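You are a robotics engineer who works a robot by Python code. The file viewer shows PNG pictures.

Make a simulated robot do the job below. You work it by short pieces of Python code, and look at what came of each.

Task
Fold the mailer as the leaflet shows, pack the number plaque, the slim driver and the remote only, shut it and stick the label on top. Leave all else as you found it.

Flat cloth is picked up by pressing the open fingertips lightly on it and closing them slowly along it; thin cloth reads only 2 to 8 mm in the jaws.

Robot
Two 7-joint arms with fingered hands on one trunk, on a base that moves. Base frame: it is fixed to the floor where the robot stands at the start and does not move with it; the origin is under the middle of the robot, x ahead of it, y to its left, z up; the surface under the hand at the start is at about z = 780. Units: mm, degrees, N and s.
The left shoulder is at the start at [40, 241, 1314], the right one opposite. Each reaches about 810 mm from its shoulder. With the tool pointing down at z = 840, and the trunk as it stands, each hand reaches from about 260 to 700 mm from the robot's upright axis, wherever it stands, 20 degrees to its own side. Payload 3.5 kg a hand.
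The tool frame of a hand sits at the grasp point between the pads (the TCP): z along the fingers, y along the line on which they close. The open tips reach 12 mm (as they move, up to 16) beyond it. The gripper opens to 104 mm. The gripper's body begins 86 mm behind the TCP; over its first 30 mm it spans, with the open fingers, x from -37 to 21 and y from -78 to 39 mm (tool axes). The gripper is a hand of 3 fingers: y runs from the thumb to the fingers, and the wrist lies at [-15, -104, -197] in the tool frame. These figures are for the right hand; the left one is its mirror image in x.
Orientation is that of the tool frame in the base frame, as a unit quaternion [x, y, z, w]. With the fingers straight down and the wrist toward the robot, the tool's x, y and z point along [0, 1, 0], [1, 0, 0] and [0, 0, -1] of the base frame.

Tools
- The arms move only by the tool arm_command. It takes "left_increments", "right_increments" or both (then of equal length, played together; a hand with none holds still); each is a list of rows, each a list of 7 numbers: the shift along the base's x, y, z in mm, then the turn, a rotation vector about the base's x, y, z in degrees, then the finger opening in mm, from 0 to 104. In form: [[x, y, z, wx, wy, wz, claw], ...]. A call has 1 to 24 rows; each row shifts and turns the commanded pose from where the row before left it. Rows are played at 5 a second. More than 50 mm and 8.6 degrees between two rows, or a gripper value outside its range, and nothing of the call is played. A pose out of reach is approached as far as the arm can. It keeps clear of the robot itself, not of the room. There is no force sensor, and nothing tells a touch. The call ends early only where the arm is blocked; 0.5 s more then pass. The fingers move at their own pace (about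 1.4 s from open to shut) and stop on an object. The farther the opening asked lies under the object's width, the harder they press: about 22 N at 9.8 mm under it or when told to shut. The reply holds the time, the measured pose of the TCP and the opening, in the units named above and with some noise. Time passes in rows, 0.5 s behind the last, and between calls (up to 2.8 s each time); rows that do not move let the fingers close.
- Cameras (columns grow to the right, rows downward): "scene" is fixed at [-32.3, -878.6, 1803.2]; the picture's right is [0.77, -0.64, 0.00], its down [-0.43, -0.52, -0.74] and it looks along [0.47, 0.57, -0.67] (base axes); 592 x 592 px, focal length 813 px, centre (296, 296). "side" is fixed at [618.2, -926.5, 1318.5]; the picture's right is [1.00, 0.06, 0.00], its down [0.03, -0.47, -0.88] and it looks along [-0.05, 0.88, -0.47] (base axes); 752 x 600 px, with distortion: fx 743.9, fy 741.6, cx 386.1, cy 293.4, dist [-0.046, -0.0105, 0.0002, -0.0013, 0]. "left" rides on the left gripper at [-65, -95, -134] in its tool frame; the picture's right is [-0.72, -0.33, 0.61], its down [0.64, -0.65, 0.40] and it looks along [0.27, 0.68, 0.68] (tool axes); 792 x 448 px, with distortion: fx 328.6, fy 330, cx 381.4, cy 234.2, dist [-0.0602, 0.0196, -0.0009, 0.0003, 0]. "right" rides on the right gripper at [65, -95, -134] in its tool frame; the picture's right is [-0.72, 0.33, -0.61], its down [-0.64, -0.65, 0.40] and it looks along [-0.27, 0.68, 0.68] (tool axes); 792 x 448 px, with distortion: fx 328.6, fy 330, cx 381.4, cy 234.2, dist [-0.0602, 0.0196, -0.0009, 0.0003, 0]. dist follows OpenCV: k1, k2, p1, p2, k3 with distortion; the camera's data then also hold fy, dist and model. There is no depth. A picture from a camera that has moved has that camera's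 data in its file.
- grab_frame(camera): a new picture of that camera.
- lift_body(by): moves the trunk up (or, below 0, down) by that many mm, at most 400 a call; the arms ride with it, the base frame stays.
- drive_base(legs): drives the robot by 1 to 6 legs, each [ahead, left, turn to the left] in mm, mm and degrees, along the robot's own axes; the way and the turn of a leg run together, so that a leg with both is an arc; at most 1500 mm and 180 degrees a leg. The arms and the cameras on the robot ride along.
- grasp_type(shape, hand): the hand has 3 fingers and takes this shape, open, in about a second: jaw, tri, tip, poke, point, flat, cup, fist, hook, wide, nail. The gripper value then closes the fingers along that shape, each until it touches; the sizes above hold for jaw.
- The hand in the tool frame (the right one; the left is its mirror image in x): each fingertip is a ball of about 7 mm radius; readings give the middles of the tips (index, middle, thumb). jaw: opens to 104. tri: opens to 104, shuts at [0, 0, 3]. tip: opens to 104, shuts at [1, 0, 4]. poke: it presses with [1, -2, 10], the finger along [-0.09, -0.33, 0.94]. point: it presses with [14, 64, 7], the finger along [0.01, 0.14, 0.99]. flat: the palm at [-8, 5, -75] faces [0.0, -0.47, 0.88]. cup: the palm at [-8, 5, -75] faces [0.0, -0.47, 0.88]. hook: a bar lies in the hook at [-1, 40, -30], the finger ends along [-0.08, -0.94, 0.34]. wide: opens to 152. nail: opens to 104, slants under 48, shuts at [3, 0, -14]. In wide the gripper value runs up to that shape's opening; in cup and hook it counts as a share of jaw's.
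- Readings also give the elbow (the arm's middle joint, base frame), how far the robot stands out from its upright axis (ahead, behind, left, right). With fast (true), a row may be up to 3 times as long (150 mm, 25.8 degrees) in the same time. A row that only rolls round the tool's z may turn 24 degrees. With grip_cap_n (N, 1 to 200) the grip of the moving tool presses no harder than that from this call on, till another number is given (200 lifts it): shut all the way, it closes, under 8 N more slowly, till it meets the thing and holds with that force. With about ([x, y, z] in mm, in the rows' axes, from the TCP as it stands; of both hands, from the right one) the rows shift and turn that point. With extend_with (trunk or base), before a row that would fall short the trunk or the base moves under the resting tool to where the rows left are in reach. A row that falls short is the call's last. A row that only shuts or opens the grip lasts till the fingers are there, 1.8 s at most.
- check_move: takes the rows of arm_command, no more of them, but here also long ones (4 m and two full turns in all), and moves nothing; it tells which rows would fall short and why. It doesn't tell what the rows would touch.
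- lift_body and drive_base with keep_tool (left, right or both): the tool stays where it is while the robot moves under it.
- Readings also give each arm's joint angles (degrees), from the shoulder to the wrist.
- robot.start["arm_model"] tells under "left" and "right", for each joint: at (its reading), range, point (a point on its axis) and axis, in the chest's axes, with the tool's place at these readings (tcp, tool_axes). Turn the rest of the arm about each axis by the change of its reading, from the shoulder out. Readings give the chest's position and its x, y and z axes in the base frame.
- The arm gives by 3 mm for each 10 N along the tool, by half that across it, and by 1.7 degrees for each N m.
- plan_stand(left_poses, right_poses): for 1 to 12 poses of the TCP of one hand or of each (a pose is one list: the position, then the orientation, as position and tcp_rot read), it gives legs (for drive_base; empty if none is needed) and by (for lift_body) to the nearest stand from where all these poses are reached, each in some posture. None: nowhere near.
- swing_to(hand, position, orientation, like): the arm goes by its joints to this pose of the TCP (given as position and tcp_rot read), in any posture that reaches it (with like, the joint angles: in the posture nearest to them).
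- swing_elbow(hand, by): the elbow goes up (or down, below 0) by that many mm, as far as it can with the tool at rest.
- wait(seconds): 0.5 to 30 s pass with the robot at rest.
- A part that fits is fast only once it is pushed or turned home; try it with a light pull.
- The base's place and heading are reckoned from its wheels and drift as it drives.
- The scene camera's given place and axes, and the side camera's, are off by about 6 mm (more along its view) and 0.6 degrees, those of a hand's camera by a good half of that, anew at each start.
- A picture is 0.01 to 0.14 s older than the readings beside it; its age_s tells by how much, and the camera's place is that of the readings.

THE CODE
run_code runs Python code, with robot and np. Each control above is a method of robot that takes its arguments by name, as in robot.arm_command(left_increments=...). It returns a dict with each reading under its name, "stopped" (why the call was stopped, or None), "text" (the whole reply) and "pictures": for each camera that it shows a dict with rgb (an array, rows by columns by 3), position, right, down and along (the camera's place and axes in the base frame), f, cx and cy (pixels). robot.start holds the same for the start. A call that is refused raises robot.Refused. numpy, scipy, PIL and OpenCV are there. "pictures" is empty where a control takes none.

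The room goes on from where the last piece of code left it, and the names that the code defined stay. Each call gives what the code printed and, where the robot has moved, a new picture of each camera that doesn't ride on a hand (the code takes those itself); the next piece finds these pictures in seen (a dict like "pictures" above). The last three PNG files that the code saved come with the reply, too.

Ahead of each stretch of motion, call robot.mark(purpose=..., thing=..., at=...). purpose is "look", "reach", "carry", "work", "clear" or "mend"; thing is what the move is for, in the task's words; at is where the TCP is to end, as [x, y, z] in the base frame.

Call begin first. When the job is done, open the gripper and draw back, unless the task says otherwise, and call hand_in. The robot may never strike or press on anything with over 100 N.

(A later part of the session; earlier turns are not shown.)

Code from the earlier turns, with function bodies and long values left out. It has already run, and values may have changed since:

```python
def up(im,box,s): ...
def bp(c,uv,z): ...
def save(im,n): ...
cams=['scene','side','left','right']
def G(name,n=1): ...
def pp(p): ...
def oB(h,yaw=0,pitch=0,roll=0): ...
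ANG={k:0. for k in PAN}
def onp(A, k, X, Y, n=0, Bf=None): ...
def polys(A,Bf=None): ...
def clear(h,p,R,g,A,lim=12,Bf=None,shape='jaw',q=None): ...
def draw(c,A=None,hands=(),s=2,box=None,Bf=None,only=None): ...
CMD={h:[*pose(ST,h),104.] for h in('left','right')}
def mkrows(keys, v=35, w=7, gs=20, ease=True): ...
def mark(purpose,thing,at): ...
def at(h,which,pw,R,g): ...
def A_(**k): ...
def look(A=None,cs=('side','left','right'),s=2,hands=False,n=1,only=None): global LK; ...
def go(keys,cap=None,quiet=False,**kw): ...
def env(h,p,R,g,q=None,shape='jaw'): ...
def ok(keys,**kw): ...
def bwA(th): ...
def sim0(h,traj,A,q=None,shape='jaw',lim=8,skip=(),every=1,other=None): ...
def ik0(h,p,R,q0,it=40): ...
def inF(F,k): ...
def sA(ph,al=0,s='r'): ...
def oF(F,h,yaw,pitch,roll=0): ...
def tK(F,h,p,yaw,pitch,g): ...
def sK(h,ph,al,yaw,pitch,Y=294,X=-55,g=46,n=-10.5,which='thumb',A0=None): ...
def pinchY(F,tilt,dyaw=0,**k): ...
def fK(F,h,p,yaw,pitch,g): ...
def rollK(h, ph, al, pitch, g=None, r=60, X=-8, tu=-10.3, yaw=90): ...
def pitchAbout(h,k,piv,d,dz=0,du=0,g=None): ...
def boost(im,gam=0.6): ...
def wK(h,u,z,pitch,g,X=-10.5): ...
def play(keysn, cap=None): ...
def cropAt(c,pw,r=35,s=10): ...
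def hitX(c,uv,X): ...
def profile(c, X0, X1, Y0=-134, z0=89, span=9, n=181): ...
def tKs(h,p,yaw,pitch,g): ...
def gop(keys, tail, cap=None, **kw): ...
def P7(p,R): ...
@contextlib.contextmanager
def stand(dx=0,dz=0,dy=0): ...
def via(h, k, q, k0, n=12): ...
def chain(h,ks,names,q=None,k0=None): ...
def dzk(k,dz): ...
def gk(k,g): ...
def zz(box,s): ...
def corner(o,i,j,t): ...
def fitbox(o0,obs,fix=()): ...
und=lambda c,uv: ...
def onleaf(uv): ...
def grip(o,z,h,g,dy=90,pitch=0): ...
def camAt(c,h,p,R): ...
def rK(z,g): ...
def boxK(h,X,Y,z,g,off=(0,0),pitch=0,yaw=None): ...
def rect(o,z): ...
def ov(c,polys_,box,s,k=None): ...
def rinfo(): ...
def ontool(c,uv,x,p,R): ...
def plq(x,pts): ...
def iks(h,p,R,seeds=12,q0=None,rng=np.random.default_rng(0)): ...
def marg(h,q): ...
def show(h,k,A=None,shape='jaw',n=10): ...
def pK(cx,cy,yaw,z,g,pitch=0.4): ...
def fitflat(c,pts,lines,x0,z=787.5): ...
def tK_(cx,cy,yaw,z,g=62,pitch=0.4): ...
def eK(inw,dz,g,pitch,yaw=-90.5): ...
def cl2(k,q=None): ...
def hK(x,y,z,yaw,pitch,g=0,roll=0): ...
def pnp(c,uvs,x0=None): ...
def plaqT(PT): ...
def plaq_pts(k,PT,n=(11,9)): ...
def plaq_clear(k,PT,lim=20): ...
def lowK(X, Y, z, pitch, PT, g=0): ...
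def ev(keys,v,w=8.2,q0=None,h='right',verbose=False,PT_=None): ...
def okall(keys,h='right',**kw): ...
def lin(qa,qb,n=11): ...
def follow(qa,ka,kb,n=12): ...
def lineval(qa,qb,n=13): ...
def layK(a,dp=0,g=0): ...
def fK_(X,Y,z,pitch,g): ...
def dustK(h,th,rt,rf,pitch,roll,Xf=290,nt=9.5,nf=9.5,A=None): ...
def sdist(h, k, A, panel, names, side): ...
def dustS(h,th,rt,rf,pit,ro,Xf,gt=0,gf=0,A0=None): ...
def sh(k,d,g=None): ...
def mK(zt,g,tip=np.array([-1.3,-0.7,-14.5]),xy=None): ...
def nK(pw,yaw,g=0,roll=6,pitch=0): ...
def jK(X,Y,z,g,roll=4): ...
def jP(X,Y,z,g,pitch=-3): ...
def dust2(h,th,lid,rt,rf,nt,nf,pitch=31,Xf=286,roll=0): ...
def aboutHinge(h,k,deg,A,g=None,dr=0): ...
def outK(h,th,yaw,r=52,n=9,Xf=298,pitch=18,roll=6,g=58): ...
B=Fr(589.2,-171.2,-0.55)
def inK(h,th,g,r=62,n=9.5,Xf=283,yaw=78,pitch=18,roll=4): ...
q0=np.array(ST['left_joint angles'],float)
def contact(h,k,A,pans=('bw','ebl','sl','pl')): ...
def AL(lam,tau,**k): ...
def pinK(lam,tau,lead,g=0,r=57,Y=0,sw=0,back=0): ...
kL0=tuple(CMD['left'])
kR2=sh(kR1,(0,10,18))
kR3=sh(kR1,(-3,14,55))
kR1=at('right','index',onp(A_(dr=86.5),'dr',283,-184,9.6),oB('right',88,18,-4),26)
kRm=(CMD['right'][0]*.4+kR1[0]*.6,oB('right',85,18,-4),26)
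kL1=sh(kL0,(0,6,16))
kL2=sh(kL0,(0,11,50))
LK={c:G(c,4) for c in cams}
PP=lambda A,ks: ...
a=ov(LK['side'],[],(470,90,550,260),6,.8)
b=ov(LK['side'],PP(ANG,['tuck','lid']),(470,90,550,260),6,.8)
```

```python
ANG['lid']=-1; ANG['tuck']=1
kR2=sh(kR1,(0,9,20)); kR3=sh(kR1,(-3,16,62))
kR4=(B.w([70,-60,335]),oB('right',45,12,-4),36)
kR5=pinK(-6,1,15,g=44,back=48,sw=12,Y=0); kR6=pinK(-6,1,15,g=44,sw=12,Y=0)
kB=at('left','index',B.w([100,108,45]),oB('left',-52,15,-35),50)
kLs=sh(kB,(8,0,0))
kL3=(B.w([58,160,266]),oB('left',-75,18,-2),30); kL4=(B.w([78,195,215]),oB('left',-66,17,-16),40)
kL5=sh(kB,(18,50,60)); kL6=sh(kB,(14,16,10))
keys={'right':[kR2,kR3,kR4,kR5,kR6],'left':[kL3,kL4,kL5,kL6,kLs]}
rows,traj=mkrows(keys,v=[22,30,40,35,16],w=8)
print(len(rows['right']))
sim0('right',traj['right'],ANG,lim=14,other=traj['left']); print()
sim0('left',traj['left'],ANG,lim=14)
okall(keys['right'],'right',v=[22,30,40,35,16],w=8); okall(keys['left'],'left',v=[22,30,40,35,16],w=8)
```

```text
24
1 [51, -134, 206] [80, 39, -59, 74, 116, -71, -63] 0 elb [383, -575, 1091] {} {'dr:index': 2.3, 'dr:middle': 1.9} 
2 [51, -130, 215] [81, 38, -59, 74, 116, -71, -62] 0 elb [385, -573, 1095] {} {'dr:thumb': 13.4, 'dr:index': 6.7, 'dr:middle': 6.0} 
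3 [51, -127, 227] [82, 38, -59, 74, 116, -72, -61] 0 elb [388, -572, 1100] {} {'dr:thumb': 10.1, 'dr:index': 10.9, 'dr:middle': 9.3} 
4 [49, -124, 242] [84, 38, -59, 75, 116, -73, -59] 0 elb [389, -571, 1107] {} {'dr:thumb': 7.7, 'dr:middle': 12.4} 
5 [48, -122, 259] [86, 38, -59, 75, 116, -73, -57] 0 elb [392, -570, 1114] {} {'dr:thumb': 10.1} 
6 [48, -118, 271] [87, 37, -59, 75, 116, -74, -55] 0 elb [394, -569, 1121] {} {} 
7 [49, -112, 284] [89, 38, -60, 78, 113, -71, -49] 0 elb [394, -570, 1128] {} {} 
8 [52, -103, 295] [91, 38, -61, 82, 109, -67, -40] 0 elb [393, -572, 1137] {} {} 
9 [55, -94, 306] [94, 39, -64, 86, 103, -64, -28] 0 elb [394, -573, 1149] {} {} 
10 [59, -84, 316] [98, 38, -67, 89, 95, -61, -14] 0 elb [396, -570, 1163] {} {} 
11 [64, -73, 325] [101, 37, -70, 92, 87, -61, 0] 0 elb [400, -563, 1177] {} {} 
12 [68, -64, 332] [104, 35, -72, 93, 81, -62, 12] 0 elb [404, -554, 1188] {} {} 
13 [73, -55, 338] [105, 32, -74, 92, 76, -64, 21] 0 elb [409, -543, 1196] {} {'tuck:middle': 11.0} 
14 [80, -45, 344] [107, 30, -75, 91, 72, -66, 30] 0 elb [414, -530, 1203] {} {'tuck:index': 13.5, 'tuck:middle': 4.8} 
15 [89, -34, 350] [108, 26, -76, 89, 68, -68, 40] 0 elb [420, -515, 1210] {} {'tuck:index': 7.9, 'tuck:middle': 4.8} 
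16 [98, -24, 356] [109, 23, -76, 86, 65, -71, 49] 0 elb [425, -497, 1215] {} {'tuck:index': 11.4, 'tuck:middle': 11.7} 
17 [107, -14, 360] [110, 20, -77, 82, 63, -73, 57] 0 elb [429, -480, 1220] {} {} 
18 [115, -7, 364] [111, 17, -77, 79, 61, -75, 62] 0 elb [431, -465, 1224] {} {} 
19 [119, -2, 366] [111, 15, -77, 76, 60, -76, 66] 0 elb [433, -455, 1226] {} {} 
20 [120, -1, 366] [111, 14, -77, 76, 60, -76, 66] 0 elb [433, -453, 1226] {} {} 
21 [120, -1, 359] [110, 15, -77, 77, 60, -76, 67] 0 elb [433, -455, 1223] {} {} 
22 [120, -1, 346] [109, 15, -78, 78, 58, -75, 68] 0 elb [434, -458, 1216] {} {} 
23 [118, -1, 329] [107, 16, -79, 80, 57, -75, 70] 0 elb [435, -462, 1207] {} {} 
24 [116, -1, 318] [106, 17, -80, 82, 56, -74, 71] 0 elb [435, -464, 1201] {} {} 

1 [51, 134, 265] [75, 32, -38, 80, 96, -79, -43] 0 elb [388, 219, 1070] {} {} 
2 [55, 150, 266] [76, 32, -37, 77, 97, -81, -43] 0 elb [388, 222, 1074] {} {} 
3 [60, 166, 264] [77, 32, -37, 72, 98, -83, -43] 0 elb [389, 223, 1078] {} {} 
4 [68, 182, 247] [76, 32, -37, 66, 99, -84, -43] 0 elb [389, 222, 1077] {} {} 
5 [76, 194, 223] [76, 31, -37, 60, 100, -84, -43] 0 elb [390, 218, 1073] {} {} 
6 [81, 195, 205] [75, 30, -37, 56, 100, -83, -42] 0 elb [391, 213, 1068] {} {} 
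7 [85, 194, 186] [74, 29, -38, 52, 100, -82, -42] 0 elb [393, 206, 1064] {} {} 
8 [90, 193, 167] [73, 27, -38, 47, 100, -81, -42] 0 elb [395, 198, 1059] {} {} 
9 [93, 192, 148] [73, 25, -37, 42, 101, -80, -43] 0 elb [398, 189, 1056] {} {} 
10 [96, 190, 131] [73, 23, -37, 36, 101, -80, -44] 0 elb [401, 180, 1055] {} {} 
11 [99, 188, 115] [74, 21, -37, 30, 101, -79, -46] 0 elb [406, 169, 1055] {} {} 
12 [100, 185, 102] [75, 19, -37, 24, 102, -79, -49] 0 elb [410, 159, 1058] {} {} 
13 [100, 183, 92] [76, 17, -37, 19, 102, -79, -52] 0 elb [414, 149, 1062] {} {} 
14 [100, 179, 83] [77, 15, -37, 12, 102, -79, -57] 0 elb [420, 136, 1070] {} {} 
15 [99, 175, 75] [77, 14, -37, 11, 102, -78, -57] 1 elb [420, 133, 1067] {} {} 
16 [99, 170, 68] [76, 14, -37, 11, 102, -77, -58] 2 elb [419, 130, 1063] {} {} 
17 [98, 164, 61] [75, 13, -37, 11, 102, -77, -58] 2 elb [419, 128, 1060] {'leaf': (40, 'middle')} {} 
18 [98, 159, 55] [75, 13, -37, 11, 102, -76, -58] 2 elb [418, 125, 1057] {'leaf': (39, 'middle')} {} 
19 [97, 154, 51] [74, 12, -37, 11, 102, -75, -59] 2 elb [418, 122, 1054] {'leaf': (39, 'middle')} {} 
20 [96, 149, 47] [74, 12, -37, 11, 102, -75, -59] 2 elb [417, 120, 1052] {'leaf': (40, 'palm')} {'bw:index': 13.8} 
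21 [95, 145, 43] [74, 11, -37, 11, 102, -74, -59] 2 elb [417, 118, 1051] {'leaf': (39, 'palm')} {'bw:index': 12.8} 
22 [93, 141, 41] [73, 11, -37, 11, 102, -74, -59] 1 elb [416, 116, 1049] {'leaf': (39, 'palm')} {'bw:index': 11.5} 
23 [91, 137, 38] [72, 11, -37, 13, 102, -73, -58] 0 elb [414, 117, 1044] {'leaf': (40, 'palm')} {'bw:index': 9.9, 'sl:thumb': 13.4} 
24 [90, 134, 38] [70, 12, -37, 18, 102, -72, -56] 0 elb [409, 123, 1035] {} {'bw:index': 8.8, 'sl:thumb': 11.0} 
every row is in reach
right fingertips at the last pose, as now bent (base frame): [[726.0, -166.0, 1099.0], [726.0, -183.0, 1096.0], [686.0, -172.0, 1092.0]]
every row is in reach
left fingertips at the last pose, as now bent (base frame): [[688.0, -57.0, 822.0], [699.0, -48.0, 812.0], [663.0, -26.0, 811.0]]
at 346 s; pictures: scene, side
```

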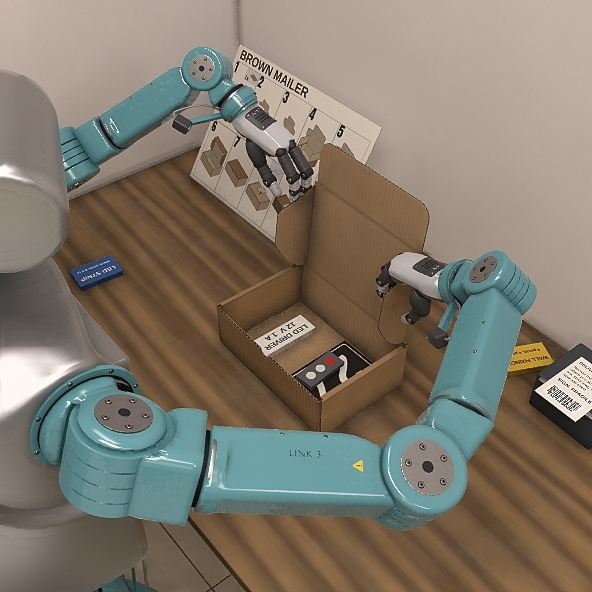

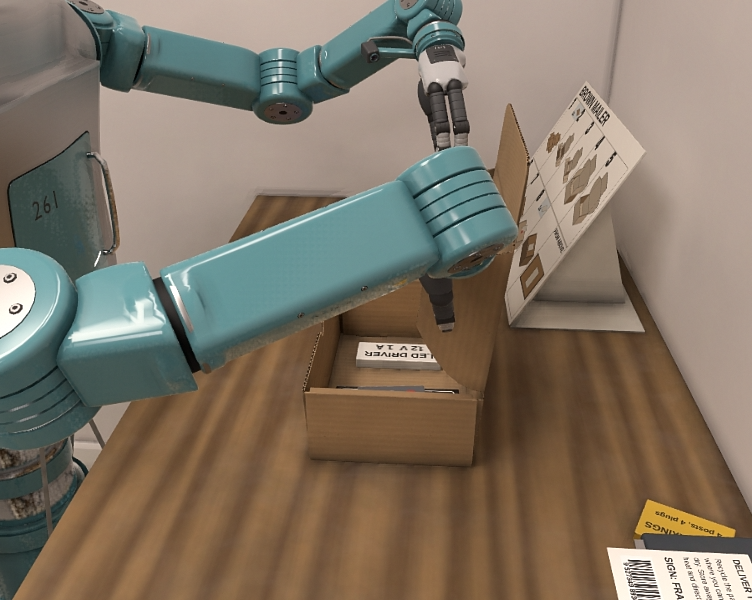

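```python
kR4=(B.w([66,-62,348]),oB('right',45,12,-4),36)
kB=at('left','index',B.w([100.3,109,46]),oB('left',-51,15,-33),50)
kLs=sh(kB,(4,0,0))
kL3=(B.w([56,160,266]),oB('left',-74,18,-2),30); kL4=(B.w([72,188,215]),oB('left',-62,17,-12),40)
kL5=(B.w([90,172,110]),oB('left',-53,15,-25),48); kL6=(B.w([91,147,55]),oB('left',-51,15,-31),50)
keys={'right':[kR2,kR3,kR4,kR5,kR6],'left':[kL3,kL4,kL5,kL6,kLs]}
rows,traj=mkrows(keys,v=[22,30,40,35,16],w=8)
print(len(rows['right']))
sim0('right',traj['right'],ANG,lim=14,other=traj['left'],every=2); print()
sim0('left',traj['left'],ANG,lim=20)
print(clear('left',*kB,ANG,lim=20))
```

```text
24
1 [51, -134, 206] [80, 39, -59, 74, 116, -71, -63] 0 elb [383, -575, 1090] {} {'dr:index': 2.3, 'dr:middle': 1.9} 
3 [51, -127, 227] [82, 38, -59, 74, 116, -72, -61] 0 elb [388, -572, 1100] {} {'dr:thumb': 10.1, 'dr:index': 10.9, 'dr:middle': 9.4} 
5 [48, -121, 261] [86, 38, -59, 75, 116, -74, -57] 0 elb [392, -570, 1115] {} {'dr:thumb': 11.2} 
7 [49, -111, 290] [90, 38, -60, 78, 113, -71, -48] 0 elb [394, -570, 1131] {} {} 
9 [54, -93, 318] [96, 39, -64, 86, 102, -64, -25] 0 elb [394, -573, 1156] {} {} 
11 [61, -74, 339] [103, 36, -70, 92, 88, -63, 2] 0 elb [399, -563, 1185] {} {} 
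13 [69, -56, 351] [107, 32, -74, 93, 77, -65, 22] 0 elb [408, -544, 1203] {} {} 
15 [86, -35, 358] [109, 27, -76, 89, 69, -69, 41] 0 elb [418, -515, 1215] {} {'tuck:middle': 12.6} 
17 [106, -14, 363] [111, 20, -77, 82, 63, -73, 57] 0 elb [428, -480, 1223] {} {} 
19 [119, -2, 366] [111, 15, -78, 76, 61, -76, 66] 0 elb [432, -456, 1228] {} {} 
21 [120, -1, 359] [111, 15, -78, 77, 60, -76, 67] 0 elb [433, -455, 1224] {} {} 
23 [118, -1, 329] [108, 16, -80, 80, 57, -74, 70] 0 elb [435, -462, 1209] {} {} 
24 [116, -1, 318] [107, 17, -80, 82, 56, -74, 71] 0 elb [435, -465, 1203] {} {} 

1 [50, 134, 265] [75, 32, -38, 80, 96, -79, -43] 0 elb [388, 219, 1070] {} {'dl:middle': 18.3} 
2 [53, 151, 266] [75, 33, -37, 77, 97, -81, -42] 0 elb [386, 224, 1073] {} {'dl:middle': 19.9} 
3 [58, 165, 264] [76, 33, -37, 75, 98, -82, -41] 0 elb [385, 227, 1075] {} {} 
4 [65, 179, 245] [74, 34, -37, 73, 97, -80, -38] 0 elb [379, 232, 1068] {} {} 
5 [71, 188, 220] [71, 35, -37, 71, 96, -77, -36] 0 elb [374, 234, 1058] {} {} 
6 [75, 188, 202] [70, 34, -37, 69, 96, -76, -35] 0 elb [373, 231, 1052] {} {} 
7 [79, 186, 185] [69, 33, -37, 67, 96, -75, -35] 0 elb [373, 227, 1046] {} {} 
8 [82, 184, 169] [68, 32, -37, 65, 96, -74, -35] 0 elb [374, 222, 1040] {} {} 
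9 [85, 182, 153] [67, 31, -38, 62, 96, -73, -35] 0 elb [375, 216, 1036] {} {} 
10 [87, 179, 138] [66, 30, -38, 59, 96, -72, -36] 0 elb [376, 210, 1031] {} {} 
11 [89, 176, 125] [66, 28, -38, 57, 96, -72, -37] 0 elb [377, 204, 1028] {} {'lid:index': 18.8, 'dl:index': 18.8} 
12 [90, 173, 114] [65, 27, -38, 54, 96, -71, -38] 0 elb [378, 199, 1025] {} {'lid:index': 16.7, 'dl:index': 16.7} 
13 [90, 170, 104] [65, 26, -38, 52, 97, -71, -39] 0 elb [379, 194, 1022] {} {'bw:index': 18.8, 'lid:index': 14.7, 'dl:index': 14.7} 
14 [90, 167, 95] [65, 25, -38, 50, 97, -70, -39] 0 elb [380, 190, 1019] {} {'bw:index': 11.3, 'lid:index': 12.7, 'ebl:index': 12.7, 'sl:index': 14.6, 'pl:index': 17.9, 'dl:index': 12.7} 
15 [91, 164, 86] [64, 25, -38, 49, 97, -70, -40] 0 elb [381, 185, 1017] {} {'bw:index': 6.4, 'lid:index': 10.9, 'ebl:index': 7.2, 'sl:index': 11.2, 'pl:index': 15.1, 'il:index': 16.9, 'dl:index': 10.9} 
16 [91, 160, 78] [64, 24, -38, 47, 98, -69, -41] 0 elb [382, 180, 1015] {} {'bw:index': 5.5, 'lid:index': 9.5, 'ebl:index': 5.5, 'sl:index': 11.1, 'pl:index': 15.4, 'il:index': 16.1, 'dl:index': 9.9} 
17 [91, 156, 71] [64, 23, -38, 45, 98, -69, -42] 0 elb [383, 175, 1013] {} {'bw:index': 6.2, 'bw:middle': 19.7, 'lid:index': 10.7, 'ebl:index': 6.3, 'ebl:middle': 19.7, 'sl:index': 11.9, 'pl:index': 17.7, 'il:index': 16.1, 'dl:index': 11.5} 
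18 [91, 153, 65] [64, 22, -38, 43, 98, -69, -43] 0 elb [384, 171, 1012] {} {'bw:index': 7.1, 'bw:middle': 19.6, 'lid:index': 12.0, 'ebl:index': 7.7, 'ebl:middle': 19.6, 'sl:index': 13.2, 'pl:index': 19.1, 'il:index': 16.5, 'dl:index': 12.5} 
19 [91, 149, 59] [64, 21, -38, 41, 98, -69, -44] 0 elb [386, 166, 1012] {} {'bw:index': 7.9, 'bw:middle': 19.9, 'lid:index': 12.9, 'ebl:index': 9.5, 'ebl:middle': 19.9, 'sl:index': 14.8, 'il:index': 17.2, 'dl:index': 13.9} 
20 [91, 146, 54] [64, 20, -37, 39, 99, -69, -45] 0 elb [387, 161, 1012] {} {'bw:index': 8.4, 'lid:index': 14.3, 'ebl:index': 10.8, 'sl:index': 16.3, 'il:index': 18.2, 'dl:index': 15.2} 
21 [90, 143, 49] [64, 19, -37, 37, 99, -69, -46] 0 elb [389, 156, 1012] {} {'bw:index': 8.2, 'lid:index': 15.0, 'ebl:index': 11.4, 'sl:thumb': 19.5, 'sl:index': 16.8, 'il:index': 18.7, 'dl:index': 15.9} 
22 [89, 140, 44] [64, 18, -37, 36, 99, -69, -47] 0 elb [389, 153, 1010] {} {'bw:index': 7.3, 'bw:middle': 19.1, 'lid:index': 15.0, 'ebl:thumb': 19.9, 'ebl:index': 11.8, 'sl:thumb': 16.4, 'sl:index': 17.0, 'il:index': 18.9, 'dl:index': 15.8} 
23 [87, 137, 41] [64, 18, -37, 36, 99, -69, -47] 0 elb [389, 151, 1009] {} {'bw:index': 5.9, 'bw:middle': 17.7, 'lid:index': 14.2, 'ebl:thumb': 16.9, 'ebl:index': 11.8, 'ebl:middle': 19.9, 'sl:thumb': 13.4, 'sl:index': 17.1, 'il:index': 18.4, 'dl:index': 14.9} 
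24 [86, 135, 39] [64, 18, -37, 36, 99, -69, -47] 0 elb [388, 150, 1008] {} {'bw:index': 5.1, 'bw:middle': 16.8, 'lid:index': 13.8, 'ebl:thumb': 15.1, 'ebl:index': 11.7, 'ebl:middle': 19.8, 'sl:thumb': 11.6, 'sl:index': 17.2, 'il:thumb': 18.6, 'il:index': 18.2, 'dl:index': 14.4} 
{'bw:index': 1.1, 'bw:middle': 12.8, 'lid:index': 10.3, 'ebl:thumb': 15.1, 'ebl:index': 8.0, 'ebl:middle': 16.3, 'sl:thumb': 11.6, 'sl:index': 13.7, 'sl:middle': 19.6, 'pl:index': 18.5, 'il:thumb': 18.6, 'il:index': 14.5, 'dl:index': 11.0}
at 346 s; pictures: none, as the robot has not moved
```

```python
kL5=sh(kL5,(4,3,0)); kL6=sh(kL6,(3,0,0))
keys={'right':[kR2,kR3,kR4,kR5,kR6],'left':[kL3,kL4,kL5,kL6,kLs]}
mark('reach','mailer tuck flap',kR6[0])
if ok(keys,v=[22,30,40,35,16],w=8): go(keys,v=[22,30,40,35,16],w=8)
look(ANG,('side','right','left'),only=('dl','dr','lid','tuck','bw','sl','fw'))
```

```text
t 351.5 24 rows
left: box [85.8, 134.4, 38.5] err [-0.3, -0.8, -0.1] rot [0.0, -0.3, 0.1] g 48.9 q [63, 18, -37, 37, 99, -68, -46] tips [[103.4, 107.9, 46.0], [115.4, 117.3, 36.1], [62.2, 154.5, 29.5]]
right: box [115.9, -0.6, 318.2] err [-0.4, 0.1, -0.2] rot [0.0, -0.3, 0.0] g 39.9 q [107, 16, -80, 82, 56, -74, 72] tips [[143.7, 6.2, 320.4], [145.4, -10.6, 316.6], [88.0, -1.3, 309.5]]
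at 352 s; pictures: scene, side, a.png, b.png, c.png
```

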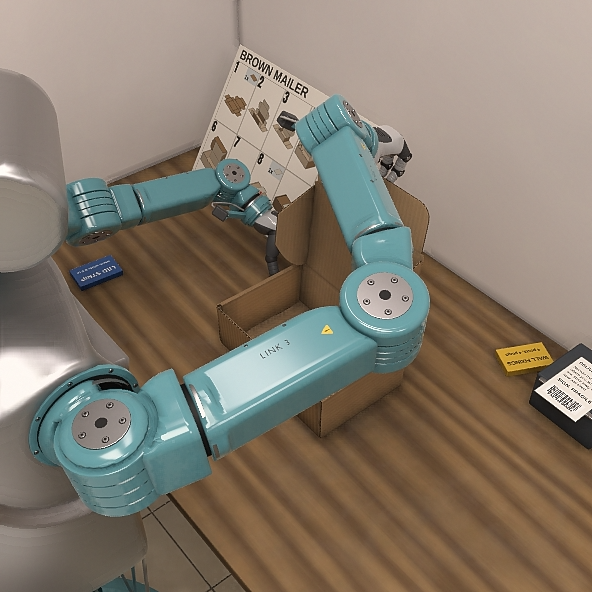

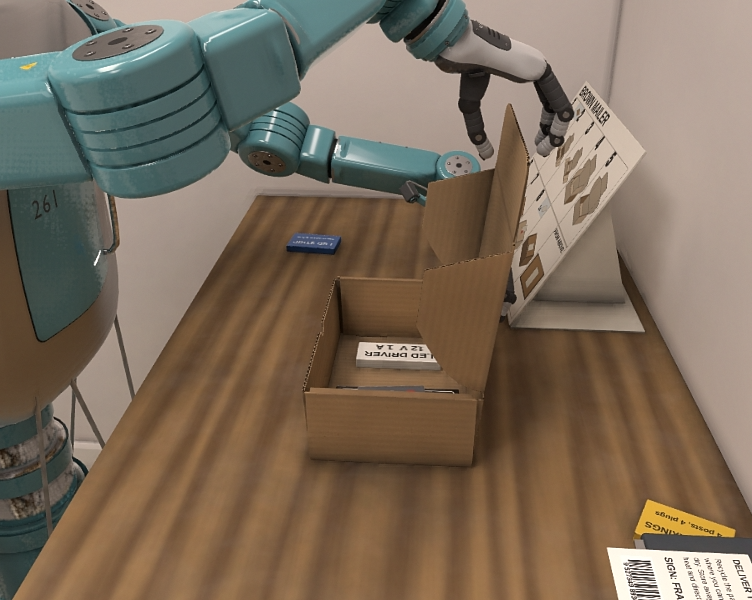

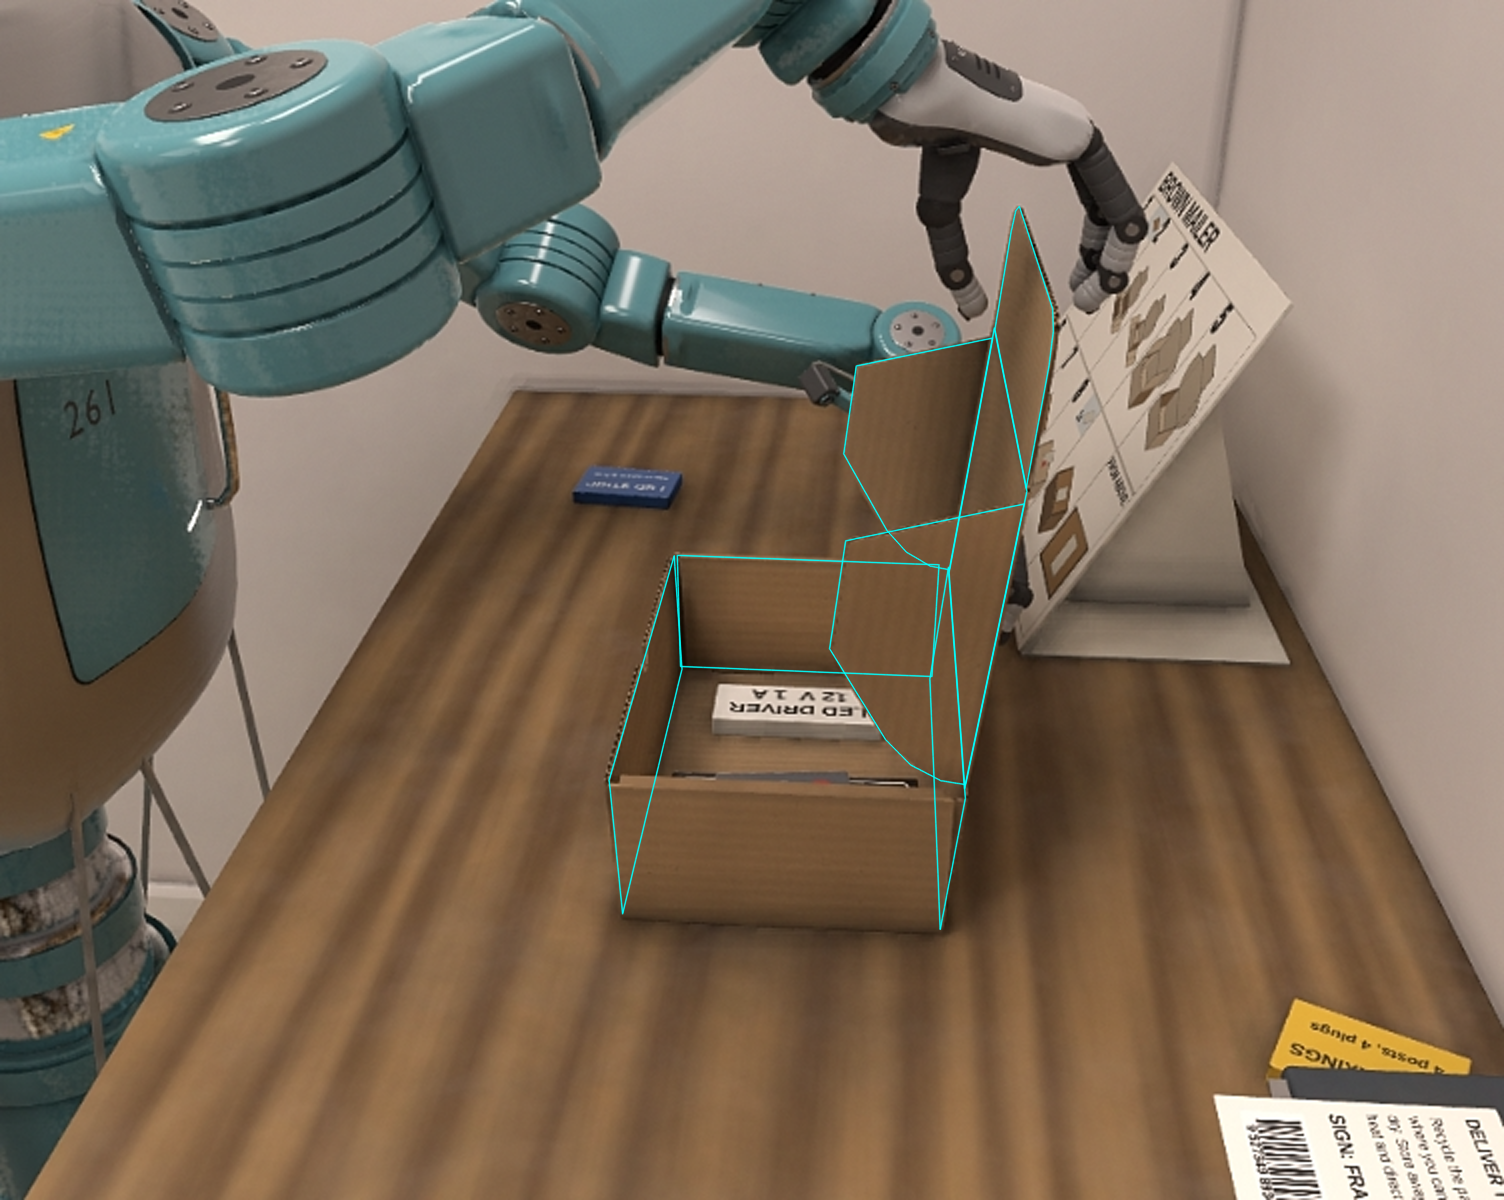

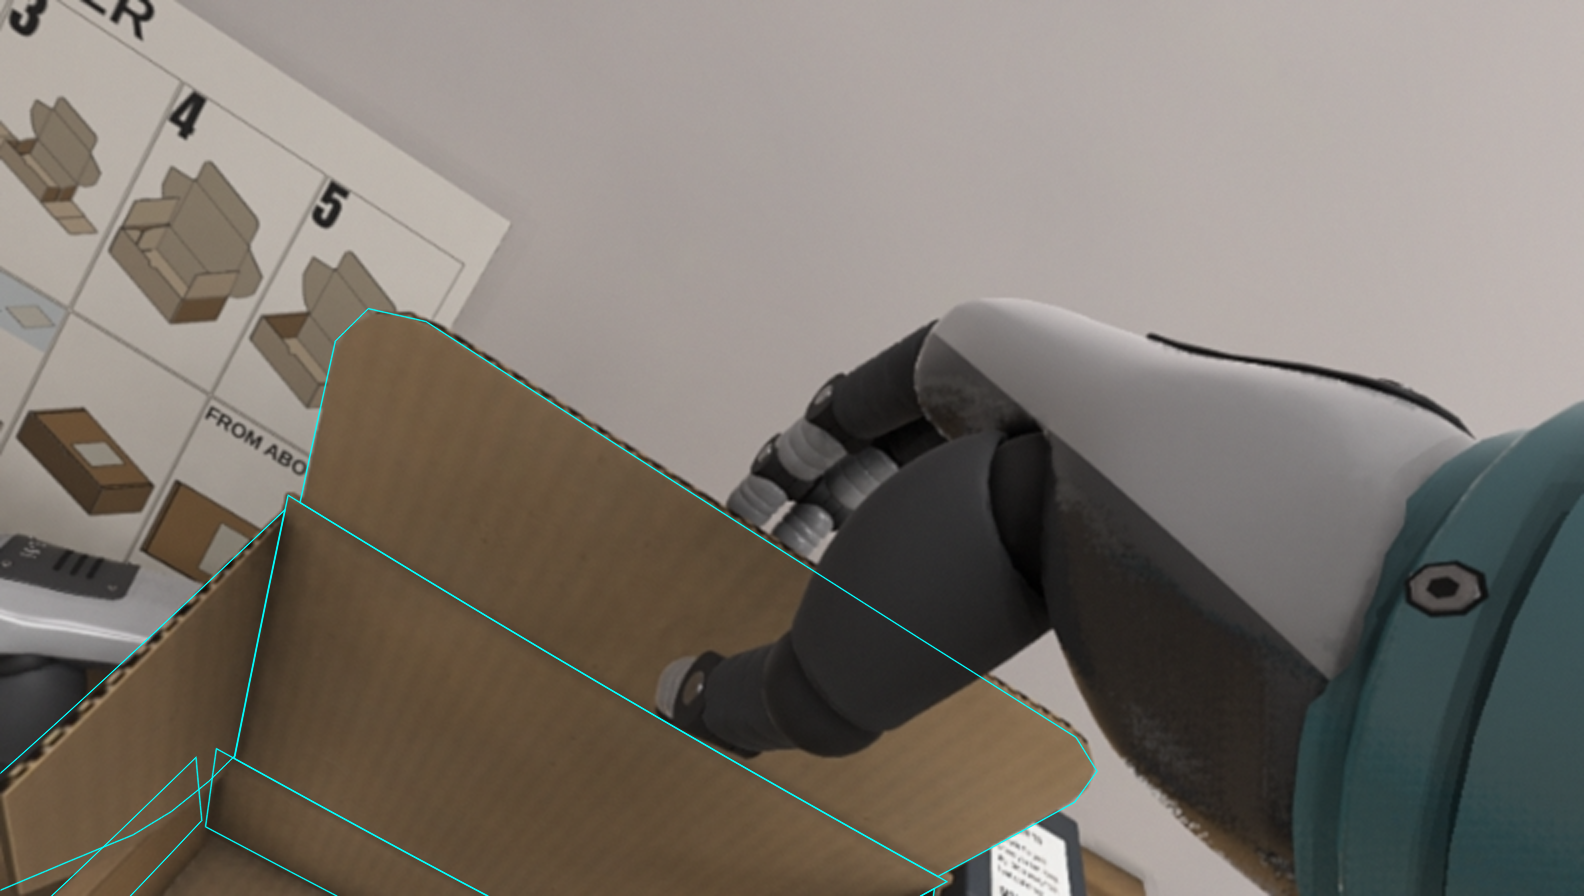

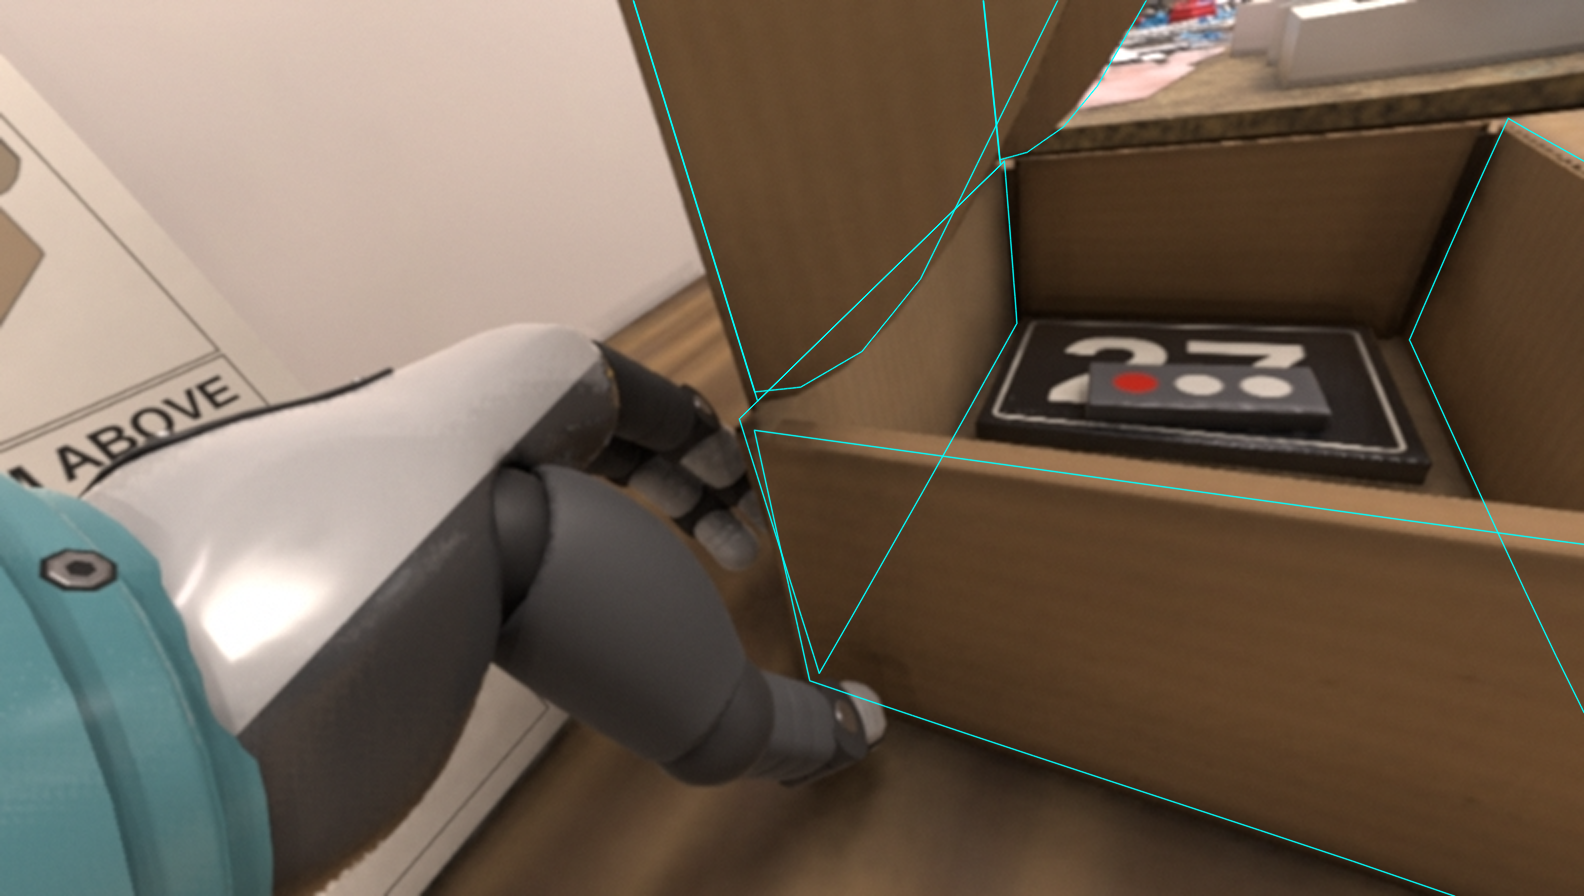

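```python
LK={c:G(c,3) for c in cams}
save(ov(LK['left'],[],(470,130,770,270),5,.6),'a.png')
for uv in ((1428,465),(1362,328),(978,420),(1020,318)):
    print(pp(B.l(bp(LK['left'],(uv[0]/2,uv[1]/2),792.5))))
CUR=[(-6,8,22),(-6,20,26),(-6,35,22),(-7,55,12),(-8,75,3),(-9,92,-2),(-10,103,-4)]
ks=[pinK(l,t,ld,g=0,sw=12) for l,t,ld in CUR]
ev(ks,v=12,w=6,verbose=True)
```

```text
[-70.3, -6.5, 12.5]
[-65.6, -114.9, 12.5]
[74.7, -3.6, 12.5]
[80.4, -111.2, 12.5]
1 [115, -1, 318] [106, 18, -81, 86, 52, -73, 75] 0 [433, -471, 1200] {} {'tuck:thumb': 12.4, 'tuck:index': 7.7, 'tuck:middle': 10.3} 
2 [111, -1, 318] [105, 20, -83, 92, 44, -72, 80] 0 [431, -482, 1195] {} {'tuck:thumb': 4.8, 'tuck:index': -4.5, 'tuck:middle': -3.0} 
3 [108, -1, 318] [105, 22, -84, 98, 36, -73, 85] 0 [430, -490, 1189] {} {'tuck:thumb': 5.2, 'tuck:index': -8.1, 'tuck:middle': -8.4} 
4 [103, -1, 318] [103, 23, -86, 102, 27, -73, 90] 0 [428, -496, 1182] {} {'tuck:thumb': 8.7, 'tuck:index': -2.2, 'tuck:middle': -7.8} 
5 [98, -1, 317] [102, 24, -88, 106, 18, -75, 94] 0 [428, -500, 1174] {} {'tuck:thumb': 12.8, 'tuck:index': 2.9, 'tuck:middle': -1.0} 
6 [92, -1, 315] [100, 24, -91, 110, 9, -77, 97] 0 [427, -503, 1164] {} {'tuck:index': 9.5, 'tuck:middle': 6.8} 
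7 [84, -1, 311] [98, 24, -94, 113, 0, -80, 101] 0 [427, -504, 1153] {} {'tuck:middle': 14.9} 
8 [75, -1, 305] [96, 24, -97, 115, -10, -83, 103] 0 [426, -504, 1139] {} {} 
9 [68, -1, 295] [93, 24, -100, 115, -21, -85, 106] 0 [425, -501, 1125] {} {} 
10 [63, -1, 285] [91, 23, -104, 113, -31, -88, 109] 0 [424, -498, 1110] {} {} 
11 [61, -1, 276] [88, 22, -108, 110, -40, -89, 111] 0 [423, -492, 1097] {} {} 
12 [61, -1, 267] [86, 20, -111, 105, -48, -91, 114] 0 [422, -485, 1084] {} {} 
13 [62, -1, 258] [84, 18, -113, 99, -55, -93, 118] 0 [421, -476, 1072] {} {} 
14 [63, -1, 254] [83, 17, -114, 95, -59, -95, 120] 0 [420, -470, 1065] {} {'fw:wrist': 13.8} 
n 14 maxerr 0 j2max 24 j6min -95 dqmax 10 end [83, 17, -114, 95, -59, -95, 120]
at 352 s; pictures: a.png
```

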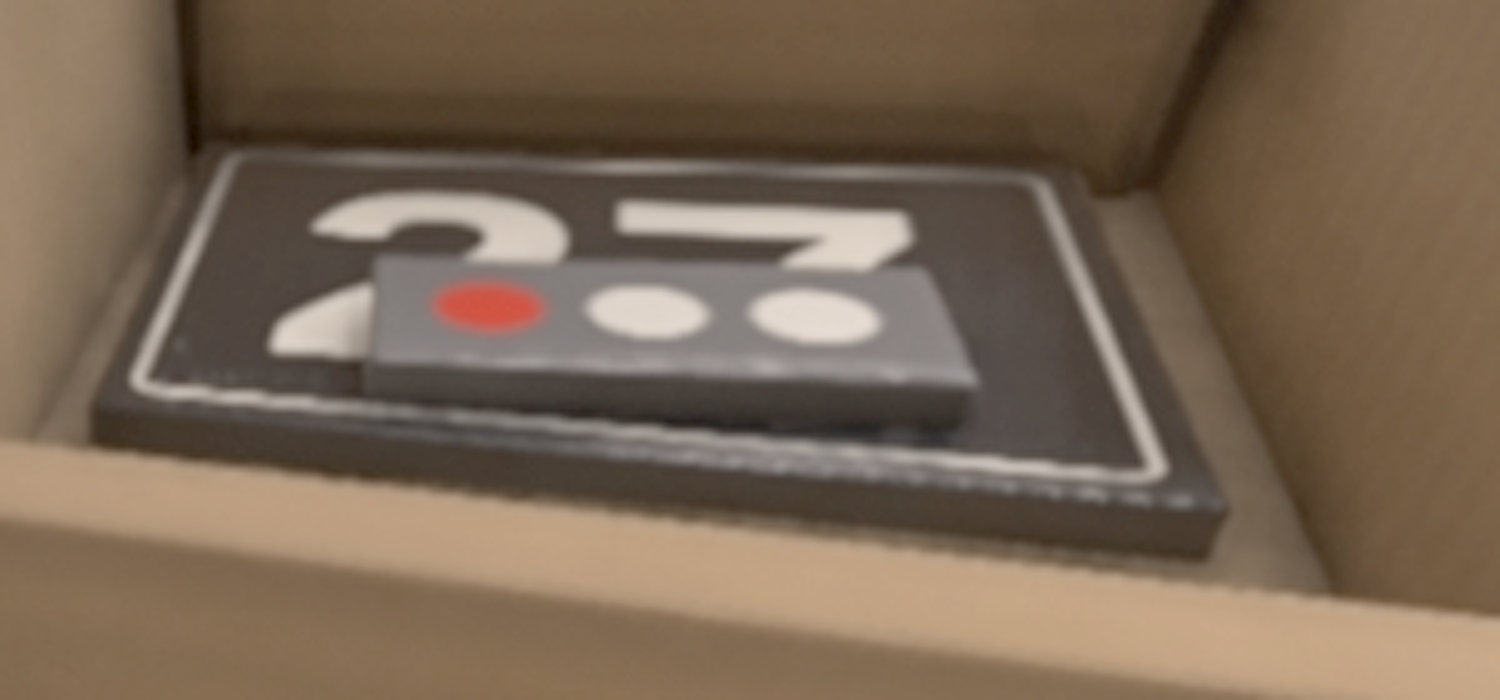

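```python
CUR=[(-6,8,22),(-6,20,26),(-7,38,21),(-9,57,12),(-11,76,3),(-13,92,-3),(-14,103,-5)]
ks=[pinK(l,t,ld,g=0,sw=12) for l,t,ld in CUR]
kC=(CMD['right'][0],CMD['right'][1],0)
mark('work','mailer tuck flap',ks[2][0])
play({'right':[(kC,1),(ks[0],2),(ks[1],2),(ks[2],2)]})
LK={c:G(c,2) for c in cams}
A=AL(-7,38)
save(draw(LK['side'],A,[],4,(330,20,600,420),only=('lid','tuck','dr','bw','fw','sr')),'a.png')
save(draw(LK['right'],A,[],2,only=('lid','tuck')),'b.png')
```

```text
t 354.9
left: box [83.9, 134.5, 39.5] err [-2.2, -0.7, 0.9] rot [0.0, -0.3, 0.1] g 48.9 q [63, 18, -37, 37, 99, -68, -46] tips [[101.5, 108.0, 47.0], [113.5, 117.4, 37.1], [60.3, 154.6, 30.5]]
right: box [81.3, 0.7, 311.4] err [-1.5, 1.4, 2.5] rot [0.2, 0.2, 0.1] g 0.3 q [98, 24, -95, 114, -4, -81, 102] tips [[87.3, 8.9, 314.6], [89.1, -9.5, 312.4], [78.3, 2.8, 305.2]]
at 355 s; pictures: scene, side, a.png, b.png
```

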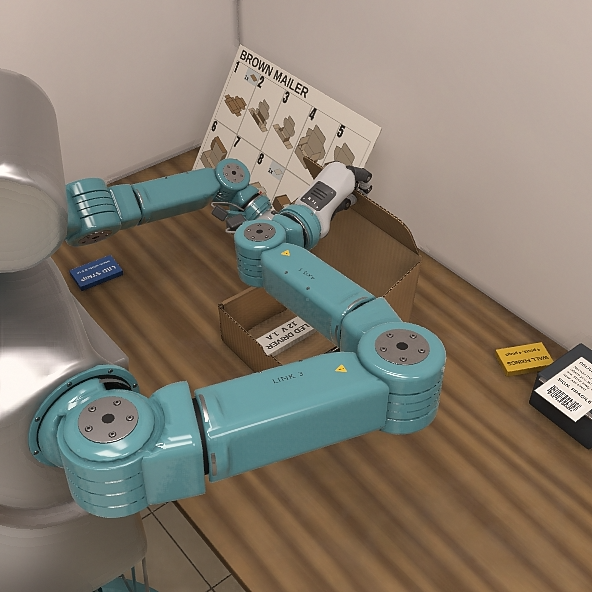

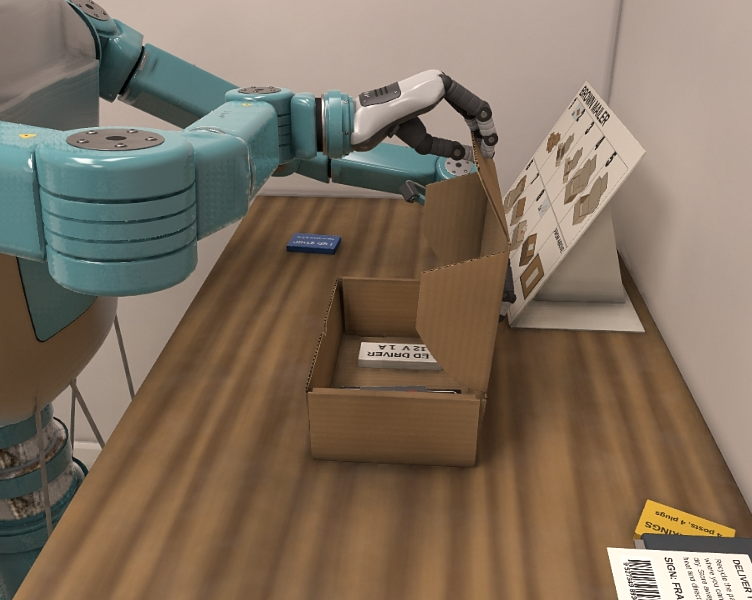

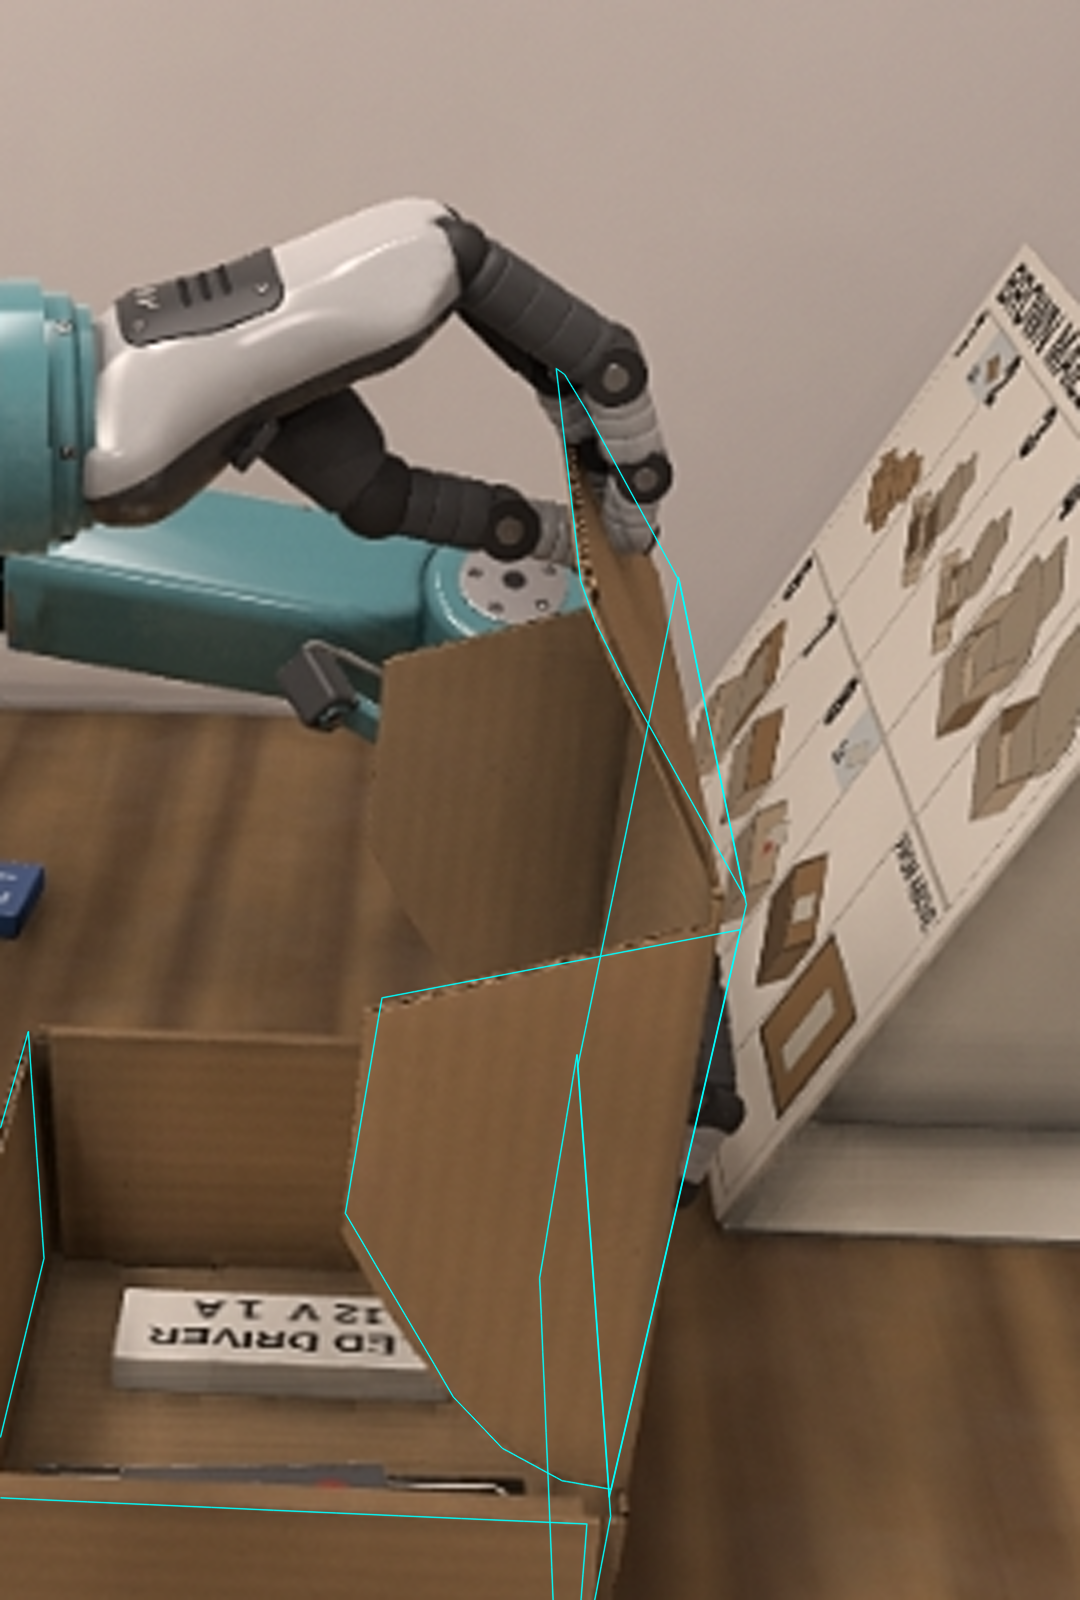

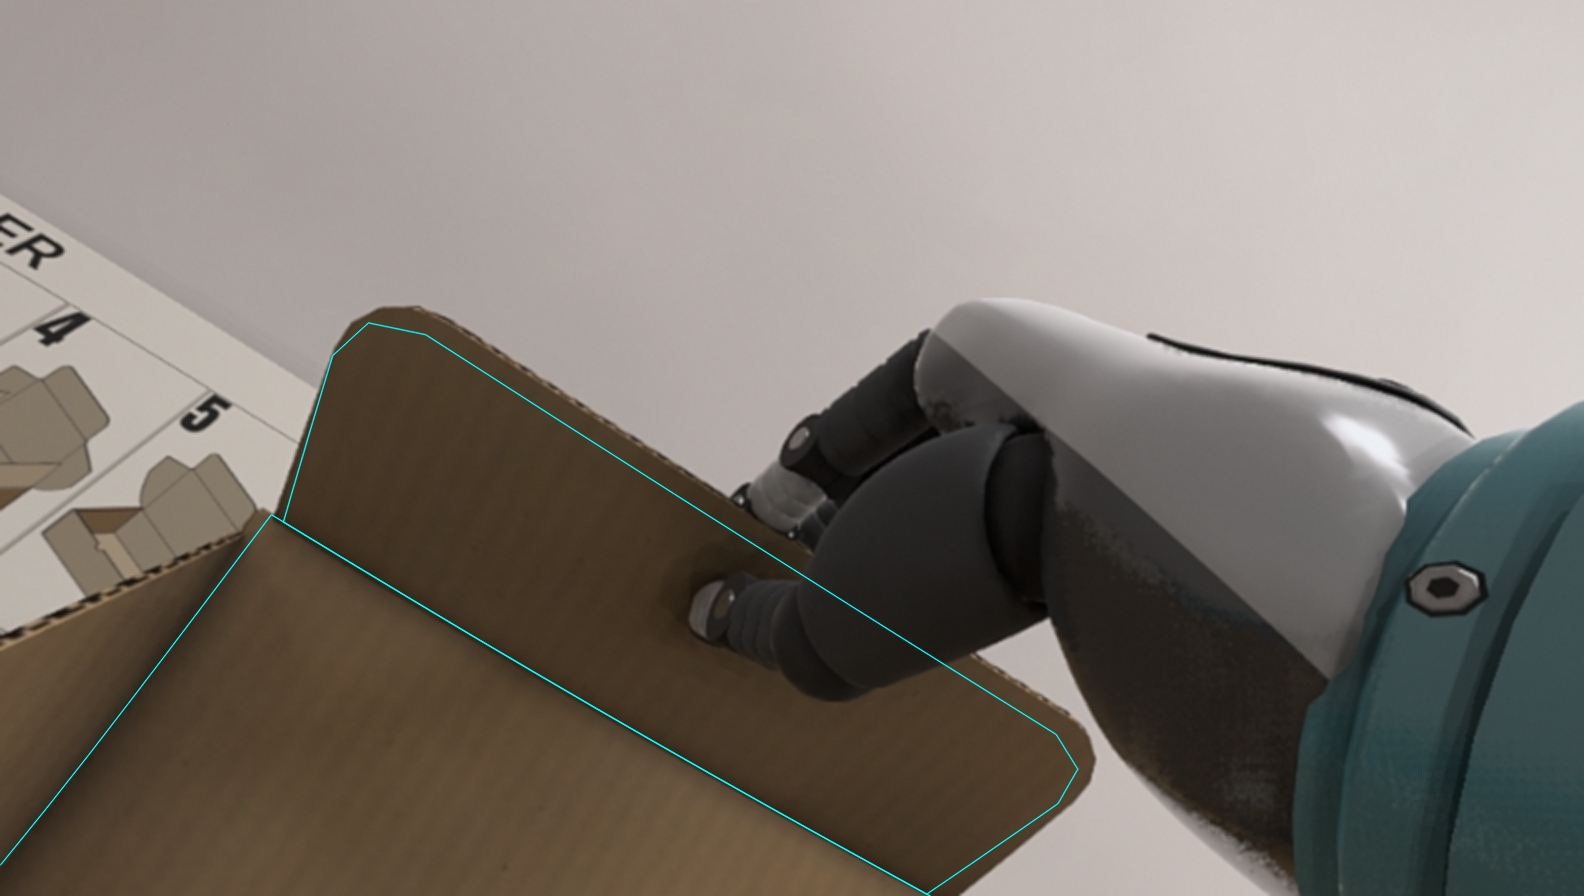

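```python
LK={c:G(c,3) for c in cams}
box=(290,230,530,480)
save(draw(LK['side'],AL(-4,28),[],5,box,only=('lid','tuck','dr','bw','fw','sr','sl')),'a.png')
save(up(LK['side']['rgb'],box,5),'b.png')
save(draw(LK['left'],AL(-4,28),[],2,only=('lid','dl','dr','bw','fw','sr','sl','ir')),'c.png')
```

```text
at 355 s; pictures: a.png, b.png, c.png
```

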